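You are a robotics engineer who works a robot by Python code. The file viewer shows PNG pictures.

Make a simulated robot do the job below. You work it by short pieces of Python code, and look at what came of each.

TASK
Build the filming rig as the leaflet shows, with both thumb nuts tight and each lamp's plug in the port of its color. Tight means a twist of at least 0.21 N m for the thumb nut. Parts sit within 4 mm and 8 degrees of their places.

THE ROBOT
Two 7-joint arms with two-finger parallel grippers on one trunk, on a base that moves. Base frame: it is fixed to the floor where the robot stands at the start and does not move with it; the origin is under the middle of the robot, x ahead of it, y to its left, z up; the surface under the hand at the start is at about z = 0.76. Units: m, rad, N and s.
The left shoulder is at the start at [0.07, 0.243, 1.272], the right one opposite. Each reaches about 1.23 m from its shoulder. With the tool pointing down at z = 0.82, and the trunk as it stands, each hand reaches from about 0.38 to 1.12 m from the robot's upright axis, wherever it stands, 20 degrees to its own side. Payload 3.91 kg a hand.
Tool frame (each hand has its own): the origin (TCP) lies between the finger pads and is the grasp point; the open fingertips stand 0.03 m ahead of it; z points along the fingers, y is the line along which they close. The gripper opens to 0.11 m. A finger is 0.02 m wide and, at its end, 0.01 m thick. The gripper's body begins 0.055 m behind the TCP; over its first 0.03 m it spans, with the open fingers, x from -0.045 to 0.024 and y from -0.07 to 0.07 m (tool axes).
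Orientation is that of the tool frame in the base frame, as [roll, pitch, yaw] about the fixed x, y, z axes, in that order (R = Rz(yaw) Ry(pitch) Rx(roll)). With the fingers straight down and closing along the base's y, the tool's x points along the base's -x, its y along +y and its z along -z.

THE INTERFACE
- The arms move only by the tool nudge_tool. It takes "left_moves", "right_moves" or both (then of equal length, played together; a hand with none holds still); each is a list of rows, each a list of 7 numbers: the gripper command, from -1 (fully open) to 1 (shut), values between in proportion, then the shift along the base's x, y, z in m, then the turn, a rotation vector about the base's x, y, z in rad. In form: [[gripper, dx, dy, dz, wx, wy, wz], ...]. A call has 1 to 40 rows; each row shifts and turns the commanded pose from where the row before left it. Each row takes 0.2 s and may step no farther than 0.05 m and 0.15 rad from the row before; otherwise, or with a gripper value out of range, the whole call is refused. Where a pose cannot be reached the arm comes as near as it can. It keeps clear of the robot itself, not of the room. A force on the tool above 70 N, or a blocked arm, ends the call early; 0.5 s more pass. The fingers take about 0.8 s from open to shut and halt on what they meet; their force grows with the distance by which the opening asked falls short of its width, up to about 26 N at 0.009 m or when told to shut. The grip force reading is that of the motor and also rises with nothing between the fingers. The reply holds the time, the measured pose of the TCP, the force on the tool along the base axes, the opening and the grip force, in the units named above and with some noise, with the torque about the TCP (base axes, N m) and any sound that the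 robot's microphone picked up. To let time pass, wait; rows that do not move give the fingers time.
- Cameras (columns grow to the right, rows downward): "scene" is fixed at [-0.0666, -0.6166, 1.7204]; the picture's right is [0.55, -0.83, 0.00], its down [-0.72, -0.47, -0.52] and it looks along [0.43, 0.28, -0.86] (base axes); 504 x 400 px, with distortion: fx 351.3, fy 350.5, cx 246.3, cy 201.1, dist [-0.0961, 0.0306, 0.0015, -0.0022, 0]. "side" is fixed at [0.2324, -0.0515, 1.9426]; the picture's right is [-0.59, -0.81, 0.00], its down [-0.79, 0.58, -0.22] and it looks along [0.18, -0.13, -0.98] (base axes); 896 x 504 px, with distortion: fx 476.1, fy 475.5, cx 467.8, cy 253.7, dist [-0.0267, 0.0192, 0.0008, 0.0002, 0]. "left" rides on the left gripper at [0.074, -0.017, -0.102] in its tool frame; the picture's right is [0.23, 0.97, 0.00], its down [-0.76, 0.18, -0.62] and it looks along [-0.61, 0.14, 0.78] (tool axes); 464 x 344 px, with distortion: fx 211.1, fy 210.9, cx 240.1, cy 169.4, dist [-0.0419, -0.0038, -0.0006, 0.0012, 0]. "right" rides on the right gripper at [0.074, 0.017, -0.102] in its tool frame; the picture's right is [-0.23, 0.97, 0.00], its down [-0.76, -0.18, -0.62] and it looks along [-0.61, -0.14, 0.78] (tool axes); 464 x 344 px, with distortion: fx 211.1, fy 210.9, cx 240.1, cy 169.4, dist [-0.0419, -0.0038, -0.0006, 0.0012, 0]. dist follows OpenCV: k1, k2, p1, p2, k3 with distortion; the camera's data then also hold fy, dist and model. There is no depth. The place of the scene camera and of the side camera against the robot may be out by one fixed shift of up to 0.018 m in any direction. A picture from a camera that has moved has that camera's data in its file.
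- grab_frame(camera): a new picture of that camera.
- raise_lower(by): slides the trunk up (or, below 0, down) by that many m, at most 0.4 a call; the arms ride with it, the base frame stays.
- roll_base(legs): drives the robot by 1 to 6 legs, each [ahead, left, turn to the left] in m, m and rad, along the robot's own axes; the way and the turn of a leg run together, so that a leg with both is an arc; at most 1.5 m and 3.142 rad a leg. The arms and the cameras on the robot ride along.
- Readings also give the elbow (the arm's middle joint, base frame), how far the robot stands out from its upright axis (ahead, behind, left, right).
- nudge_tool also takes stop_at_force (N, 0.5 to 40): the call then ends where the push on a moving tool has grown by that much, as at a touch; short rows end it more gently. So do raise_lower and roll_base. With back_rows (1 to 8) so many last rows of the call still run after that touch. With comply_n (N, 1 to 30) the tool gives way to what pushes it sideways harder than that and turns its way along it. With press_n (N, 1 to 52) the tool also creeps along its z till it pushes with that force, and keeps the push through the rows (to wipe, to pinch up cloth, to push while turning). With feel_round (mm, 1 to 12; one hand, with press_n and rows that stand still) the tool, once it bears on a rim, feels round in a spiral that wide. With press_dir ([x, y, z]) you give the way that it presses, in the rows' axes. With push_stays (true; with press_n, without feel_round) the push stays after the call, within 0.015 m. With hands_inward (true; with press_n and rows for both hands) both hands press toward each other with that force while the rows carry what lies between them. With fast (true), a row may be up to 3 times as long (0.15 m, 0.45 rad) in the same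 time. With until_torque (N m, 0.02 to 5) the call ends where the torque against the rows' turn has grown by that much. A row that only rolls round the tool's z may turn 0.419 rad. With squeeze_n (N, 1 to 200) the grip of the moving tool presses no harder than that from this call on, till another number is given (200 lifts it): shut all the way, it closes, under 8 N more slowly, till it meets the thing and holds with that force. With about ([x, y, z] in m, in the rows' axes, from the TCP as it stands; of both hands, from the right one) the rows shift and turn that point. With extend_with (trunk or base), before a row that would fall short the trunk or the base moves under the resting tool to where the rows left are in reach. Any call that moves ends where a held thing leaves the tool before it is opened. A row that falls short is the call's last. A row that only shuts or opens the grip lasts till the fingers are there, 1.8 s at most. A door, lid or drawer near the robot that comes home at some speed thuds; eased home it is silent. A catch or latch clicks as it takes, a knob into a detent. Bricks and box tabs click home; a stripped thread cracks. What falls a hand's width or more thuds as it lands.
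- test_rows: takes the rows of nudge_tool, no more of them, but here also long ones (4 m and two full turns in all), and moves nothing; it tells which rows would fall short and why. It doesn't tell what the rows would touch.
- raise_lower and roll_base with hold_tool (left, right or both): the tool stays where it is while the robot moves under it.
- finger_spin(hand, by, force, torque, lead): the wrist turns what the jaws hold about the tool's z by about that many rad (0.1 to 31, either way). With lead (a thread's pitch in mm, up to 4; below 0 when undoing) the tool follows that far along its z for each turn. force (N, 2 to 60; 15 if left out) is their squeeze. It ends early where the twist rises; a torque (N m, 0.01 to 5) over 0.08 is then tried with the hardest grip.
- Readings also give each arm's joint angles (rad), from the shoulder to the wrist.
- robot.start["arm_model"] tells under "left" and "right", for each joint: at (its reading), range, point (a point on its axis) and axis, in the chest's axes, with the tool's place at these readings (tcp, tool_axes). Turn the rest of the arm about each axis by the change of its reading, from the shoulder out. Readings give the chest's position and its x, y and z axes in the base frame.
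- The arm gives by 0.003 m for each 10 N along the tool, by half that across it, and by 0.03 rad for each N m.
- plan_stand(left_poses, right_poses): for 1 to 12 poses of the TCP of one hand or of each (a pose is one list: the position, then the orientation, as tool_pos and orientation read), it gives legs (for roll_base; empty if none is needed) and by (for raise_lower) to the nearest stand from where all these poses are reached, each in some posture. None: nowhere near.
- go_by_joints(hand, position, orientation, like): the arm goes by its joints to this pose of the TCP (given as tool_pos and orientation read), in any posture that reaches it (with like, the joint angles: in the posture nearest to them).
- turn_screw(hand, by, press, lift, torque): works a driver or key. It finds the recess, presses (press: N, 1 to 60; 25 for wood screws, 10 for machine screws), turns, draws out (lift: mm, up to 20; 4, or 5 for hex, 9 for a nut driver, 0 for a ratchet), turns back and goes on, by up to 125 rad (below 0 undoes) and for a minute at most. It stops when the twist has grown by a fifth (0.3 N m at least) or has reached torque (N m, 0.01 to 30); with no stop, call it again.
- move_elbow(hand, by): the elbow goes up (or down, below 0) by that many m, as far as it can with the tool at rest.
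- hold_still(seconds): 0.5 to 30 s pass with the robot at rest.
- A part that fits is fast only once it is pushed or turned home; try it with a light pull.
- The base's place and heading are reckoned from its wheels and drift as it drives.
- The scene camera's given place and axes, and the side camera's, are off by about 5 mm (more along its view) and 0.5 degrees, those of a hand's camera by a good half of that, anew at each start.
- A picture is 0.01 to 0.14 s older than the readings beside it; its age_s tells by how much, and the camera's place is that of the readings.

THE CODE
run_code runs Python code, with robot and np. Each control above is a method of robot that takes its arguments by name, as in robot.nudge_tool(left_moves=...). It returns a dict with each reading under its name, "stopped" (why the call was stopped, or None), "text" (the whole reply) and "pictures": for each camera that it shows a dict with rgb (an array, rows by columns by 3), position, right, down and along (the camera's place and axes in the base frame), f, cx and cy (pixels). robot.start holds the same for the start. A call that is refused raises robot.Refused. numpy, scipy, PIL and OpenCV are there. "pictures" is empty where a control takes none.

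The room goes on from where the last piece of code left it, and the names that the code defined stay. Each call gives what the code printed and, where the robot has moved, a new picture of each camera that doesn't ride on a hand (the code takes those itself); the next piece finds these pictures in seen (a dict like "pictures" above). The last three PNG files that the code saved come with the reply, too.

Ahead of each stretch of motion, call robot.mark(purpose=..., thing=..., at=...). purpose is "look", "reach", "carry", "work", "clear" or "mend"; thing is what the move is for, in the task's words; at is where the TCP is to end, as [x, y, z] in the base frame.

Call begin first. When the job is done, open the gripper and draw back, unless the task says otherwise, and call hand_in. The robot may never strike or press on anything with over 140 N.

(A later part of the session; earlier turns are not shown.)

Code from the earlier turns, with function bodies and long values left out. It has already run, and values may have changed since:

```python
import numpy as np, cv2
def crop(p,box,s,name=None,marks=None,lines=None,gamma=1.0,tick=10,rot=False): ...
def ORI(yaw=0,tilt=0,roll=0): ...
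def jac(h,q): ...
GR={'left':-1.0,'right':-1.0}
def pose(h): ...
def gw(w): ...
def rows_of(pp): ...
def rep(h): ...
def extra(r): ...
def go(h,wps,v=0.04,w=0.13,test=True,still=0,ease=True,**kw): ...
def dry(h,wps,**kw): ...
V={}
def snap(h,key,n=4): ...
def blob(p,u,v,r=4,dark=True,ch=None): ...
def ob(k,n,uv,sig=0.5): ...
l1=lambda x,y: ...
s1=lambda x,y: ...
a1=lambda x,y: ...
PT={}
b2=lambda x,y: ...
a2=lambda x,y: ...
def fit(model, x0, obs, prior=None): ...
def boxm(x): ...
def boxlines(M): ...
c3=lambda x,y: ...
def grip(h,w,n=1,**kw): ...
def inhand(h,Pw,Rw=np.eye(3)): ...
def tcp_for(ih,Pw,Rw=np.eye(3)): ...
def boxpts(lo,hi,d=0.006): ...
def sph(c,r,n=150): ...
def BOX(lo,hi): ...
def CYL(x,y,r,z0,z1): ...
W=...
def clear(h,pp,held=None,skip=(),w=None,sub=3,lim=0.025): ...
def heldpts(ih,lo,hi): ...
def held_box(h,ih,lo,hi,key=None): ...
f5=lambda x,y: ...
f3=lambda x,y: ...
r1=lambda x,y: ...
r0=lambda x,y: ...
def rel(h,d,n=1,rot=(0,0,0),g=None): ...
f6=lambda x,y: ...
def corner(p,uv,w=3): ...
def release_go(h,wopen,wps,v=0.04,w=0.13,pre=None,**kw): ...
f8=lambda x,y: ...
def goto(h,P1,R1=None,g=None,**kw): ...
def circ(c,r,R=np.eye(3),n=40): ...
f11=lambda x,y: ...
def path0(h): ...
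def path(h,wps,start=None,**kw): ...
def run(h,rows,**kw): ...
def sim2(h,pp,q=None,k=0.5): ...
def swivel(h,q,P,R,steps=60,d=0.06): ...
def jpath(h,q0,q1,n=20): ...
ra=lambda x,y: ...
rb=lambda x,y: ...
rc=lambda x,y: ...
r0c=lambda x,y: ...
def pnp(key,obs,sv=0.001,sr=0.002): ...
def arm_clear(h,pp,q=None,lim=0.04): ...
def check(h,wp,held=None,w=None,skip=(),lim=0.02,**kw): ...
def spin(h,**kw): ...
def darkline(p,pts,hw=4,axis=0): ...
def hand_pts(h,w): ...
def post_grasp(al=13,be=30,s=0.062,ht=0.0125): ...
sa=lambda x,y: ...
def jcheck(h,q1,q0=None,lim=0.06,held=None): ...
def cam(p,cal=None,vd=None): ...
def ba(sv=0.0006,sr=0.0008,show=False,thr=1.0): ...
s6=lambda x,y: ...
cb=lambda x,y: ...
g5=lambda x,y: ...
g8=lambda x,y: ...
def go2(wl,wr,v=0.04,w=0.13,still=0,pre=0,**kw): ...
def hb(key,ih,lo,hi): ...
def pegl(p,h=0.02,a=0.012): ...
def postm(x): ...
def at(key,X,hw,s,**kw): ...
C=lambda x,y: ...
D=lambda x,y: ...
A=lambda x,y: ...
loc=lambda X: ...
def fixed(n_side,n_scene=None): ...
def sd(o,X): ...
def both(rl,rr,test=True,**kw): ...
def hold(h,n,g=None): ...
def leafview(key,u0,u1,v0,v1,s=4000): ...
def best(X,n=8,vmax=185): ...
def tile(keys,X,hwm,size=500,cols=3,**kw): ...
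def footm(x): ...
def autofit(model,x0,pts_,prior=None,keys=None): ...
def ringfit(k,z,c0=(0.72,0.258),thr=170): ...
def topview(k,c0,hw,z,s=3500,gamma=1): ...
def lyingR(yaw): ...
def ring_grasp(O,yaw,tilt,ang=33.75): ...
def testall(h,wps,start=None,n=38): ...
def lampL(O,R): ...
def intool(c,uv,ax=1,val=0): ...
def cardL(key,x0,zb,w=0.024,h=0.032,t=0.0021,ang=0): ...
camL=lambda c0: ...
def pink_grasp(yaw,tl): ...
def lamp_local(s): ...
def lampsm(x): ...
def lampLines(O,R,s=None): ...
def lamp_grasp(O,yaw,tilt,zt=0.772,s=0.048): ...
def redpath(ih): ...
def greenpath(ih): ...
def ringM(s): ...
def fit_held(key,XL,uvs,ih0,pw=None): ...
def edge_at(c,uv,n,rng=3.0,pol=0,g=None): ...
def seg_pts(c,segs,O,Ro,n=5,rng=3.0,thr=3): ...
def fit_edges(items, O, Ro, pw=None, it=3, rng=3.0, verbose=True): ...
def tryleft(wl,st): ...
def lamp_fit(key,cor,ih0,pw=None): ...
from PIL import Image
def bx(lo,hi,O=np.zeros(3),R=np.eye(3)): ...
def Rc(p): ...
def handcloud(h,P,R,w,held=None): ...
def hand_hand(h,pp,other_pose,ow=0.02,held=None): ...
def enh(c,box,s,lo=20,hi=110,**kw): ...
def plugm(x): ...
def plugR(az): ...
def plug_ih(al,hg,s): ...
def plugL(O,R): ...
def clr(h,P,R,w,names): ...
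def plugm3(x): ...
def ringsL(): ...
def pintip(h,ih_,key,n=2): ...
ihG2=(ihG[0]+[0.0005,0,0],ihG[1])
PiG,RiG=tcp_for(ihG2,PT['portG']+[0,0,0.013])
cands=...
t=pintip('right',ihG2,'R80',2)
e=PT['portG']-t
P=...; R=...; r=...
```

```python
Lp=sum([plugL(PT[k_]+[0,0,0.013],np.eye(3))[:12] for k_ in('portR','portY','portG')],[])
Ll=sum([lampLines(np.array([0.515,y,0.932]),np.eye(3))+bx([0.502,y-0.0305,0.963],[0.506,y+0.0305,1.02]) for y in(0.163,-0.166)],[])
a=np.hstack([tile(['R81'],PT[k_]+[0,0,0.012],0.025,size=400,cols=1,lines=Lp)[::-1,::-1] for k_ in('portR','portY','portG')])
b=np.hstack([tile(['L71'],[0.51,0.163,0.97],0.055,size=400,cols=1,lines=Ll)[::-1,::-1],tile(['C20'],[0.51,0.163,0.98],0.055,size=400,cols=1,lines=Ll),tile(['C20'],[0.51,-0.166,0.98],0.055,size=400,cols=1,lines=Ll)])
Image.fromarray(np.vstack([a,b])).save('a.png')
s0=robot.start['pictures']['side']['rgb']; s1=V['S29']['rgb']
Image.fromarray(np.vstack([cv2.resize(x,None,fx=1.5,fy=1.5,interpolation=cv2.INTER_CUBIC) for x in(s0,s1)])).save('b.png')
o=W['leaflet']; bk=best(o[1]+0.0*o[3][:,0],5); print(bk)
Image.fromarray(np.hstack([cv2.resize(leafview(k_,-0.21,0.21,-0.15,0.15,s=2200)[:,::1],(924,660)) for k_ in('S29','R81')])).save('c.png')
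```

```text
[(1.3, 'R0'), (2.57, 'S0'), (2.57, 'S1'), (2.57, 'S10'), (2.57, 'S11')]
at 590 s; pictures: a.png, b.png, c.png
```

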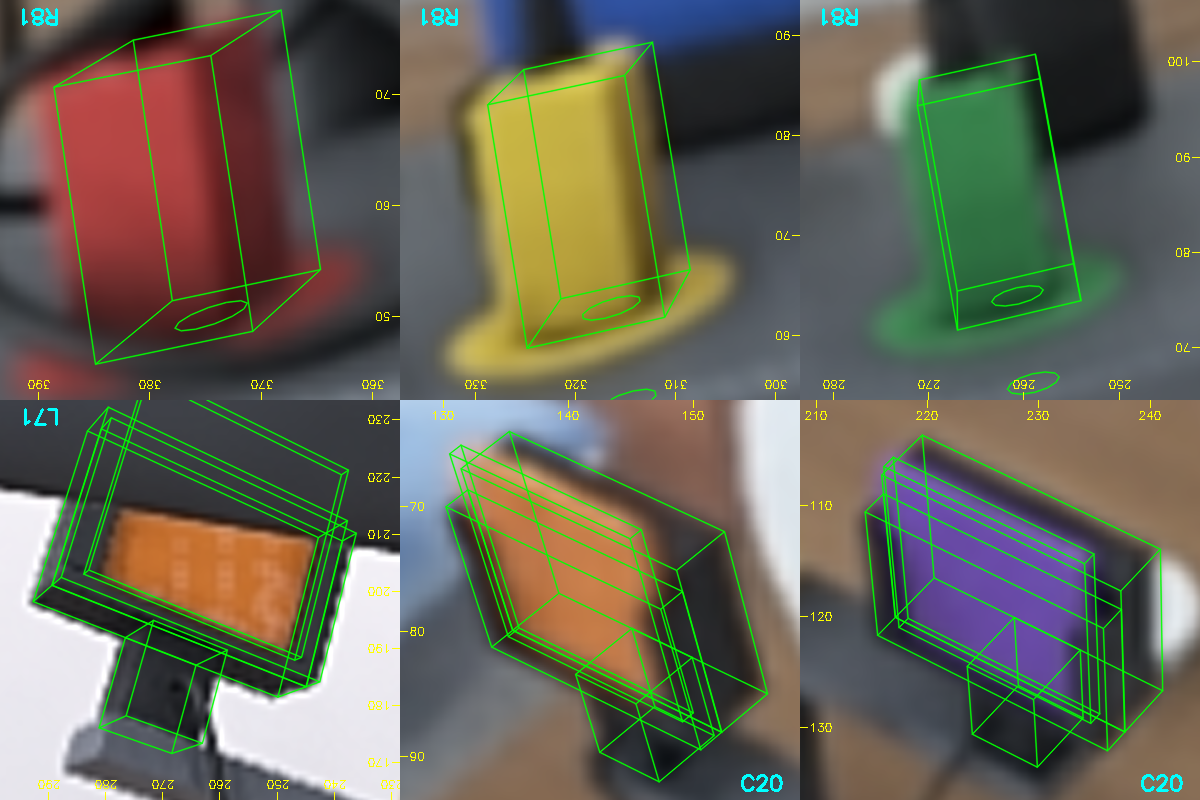

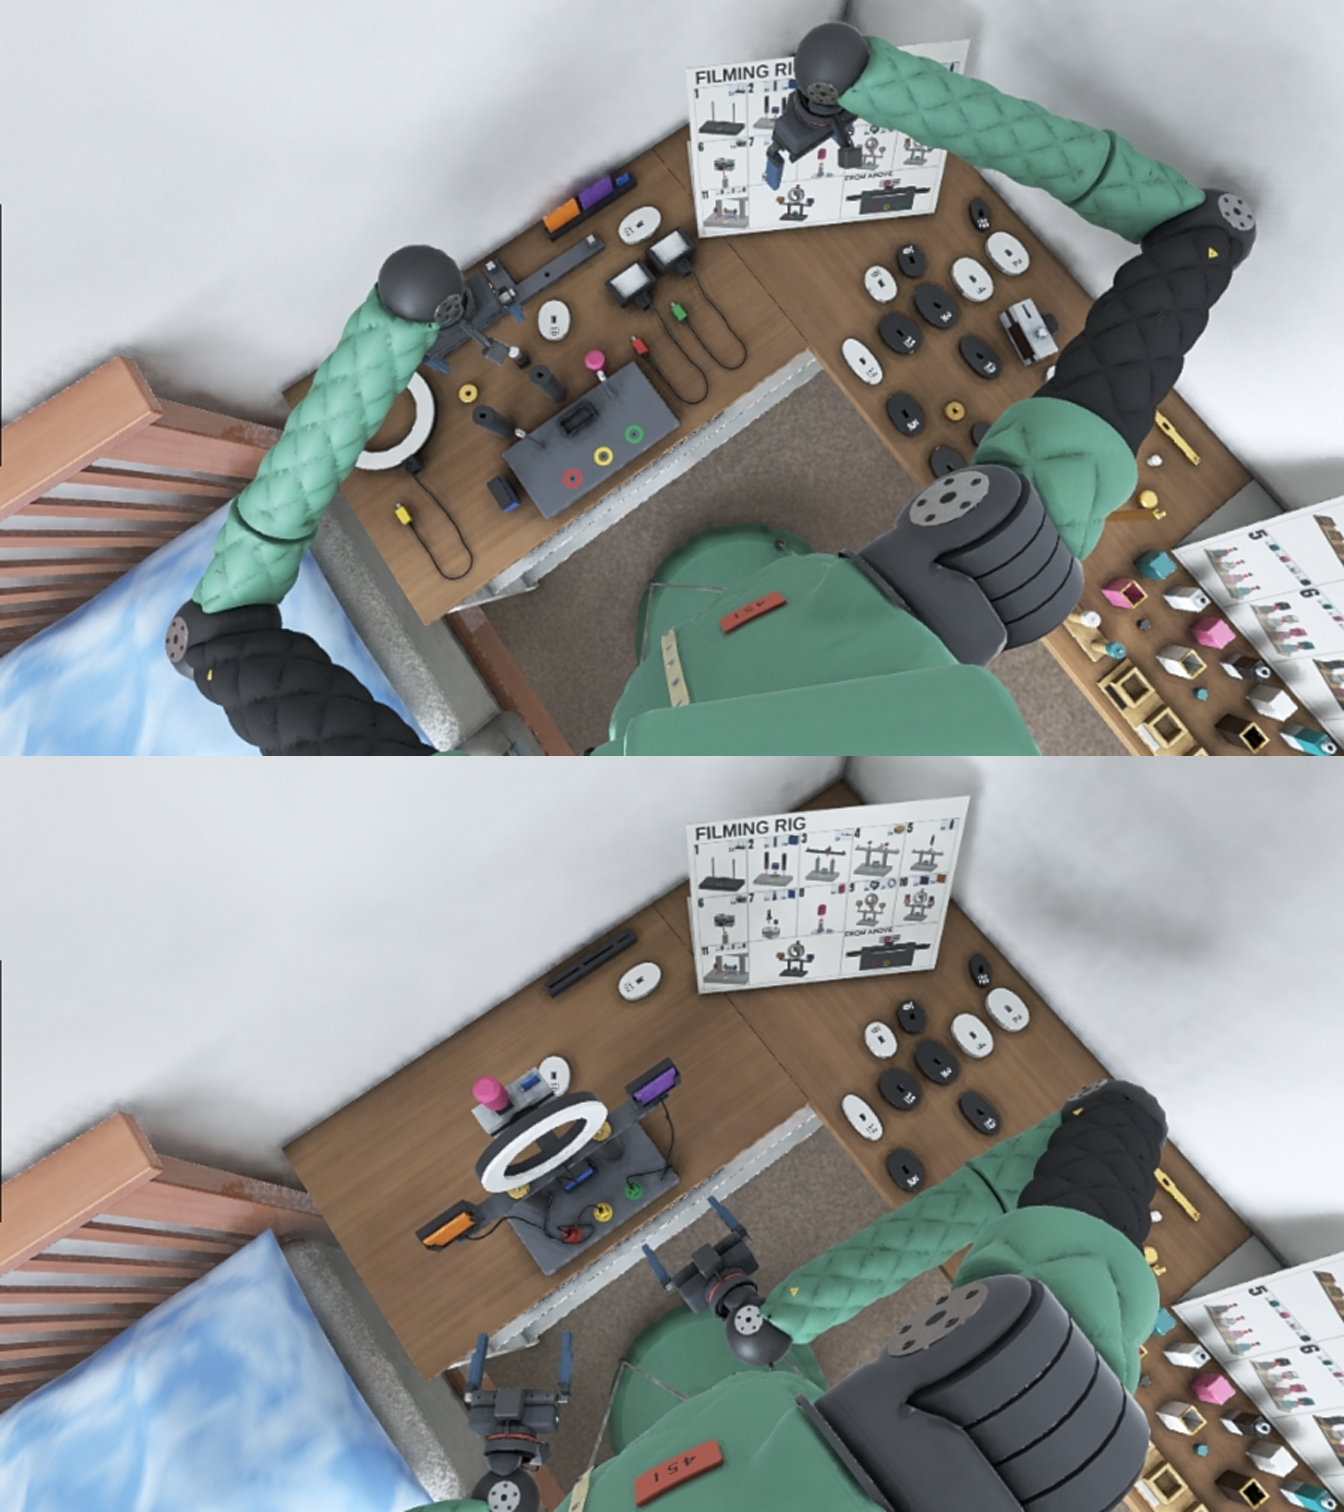

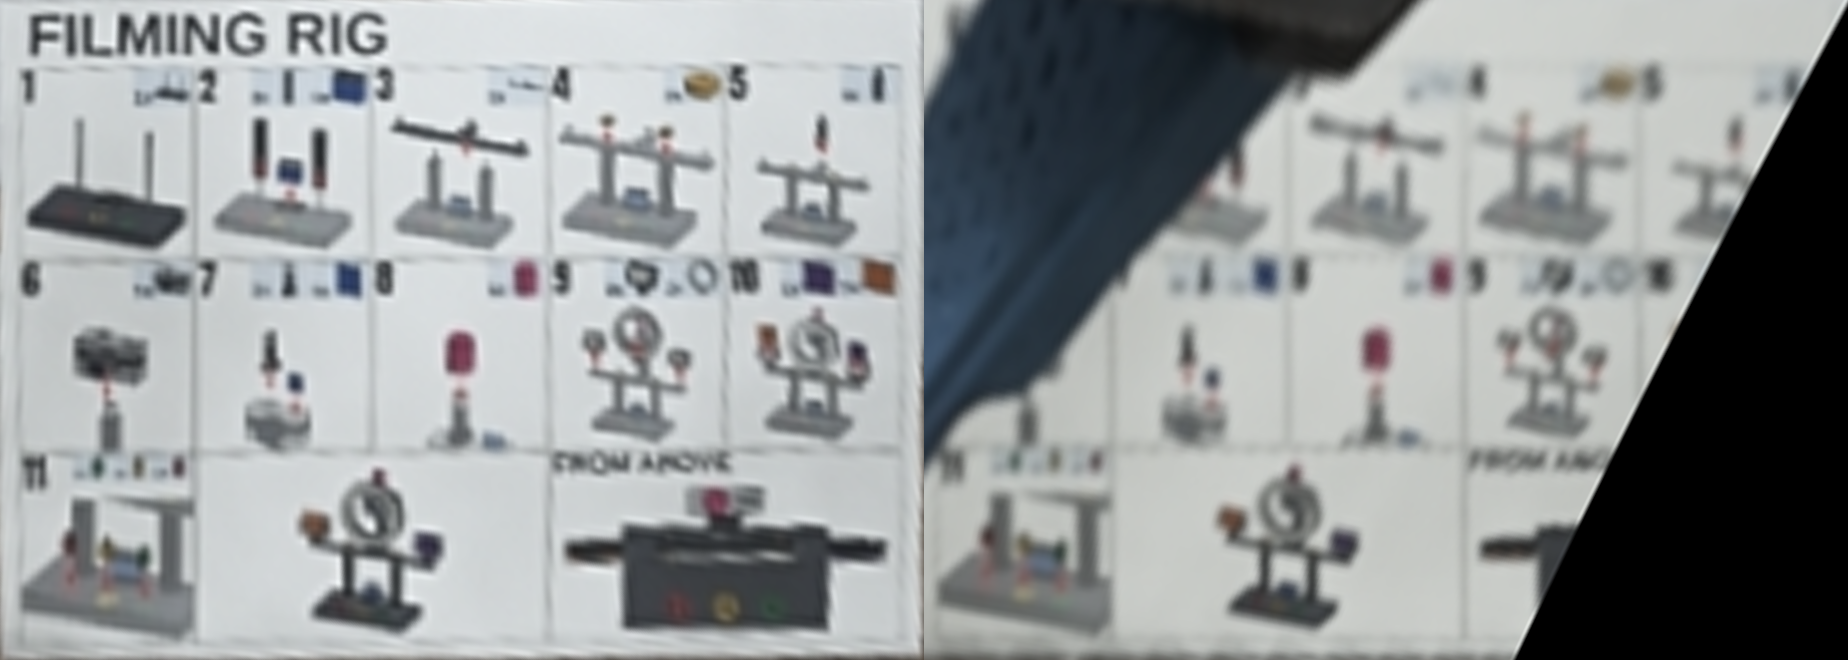

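Request:
hand_in()

```text
Handed in.
```

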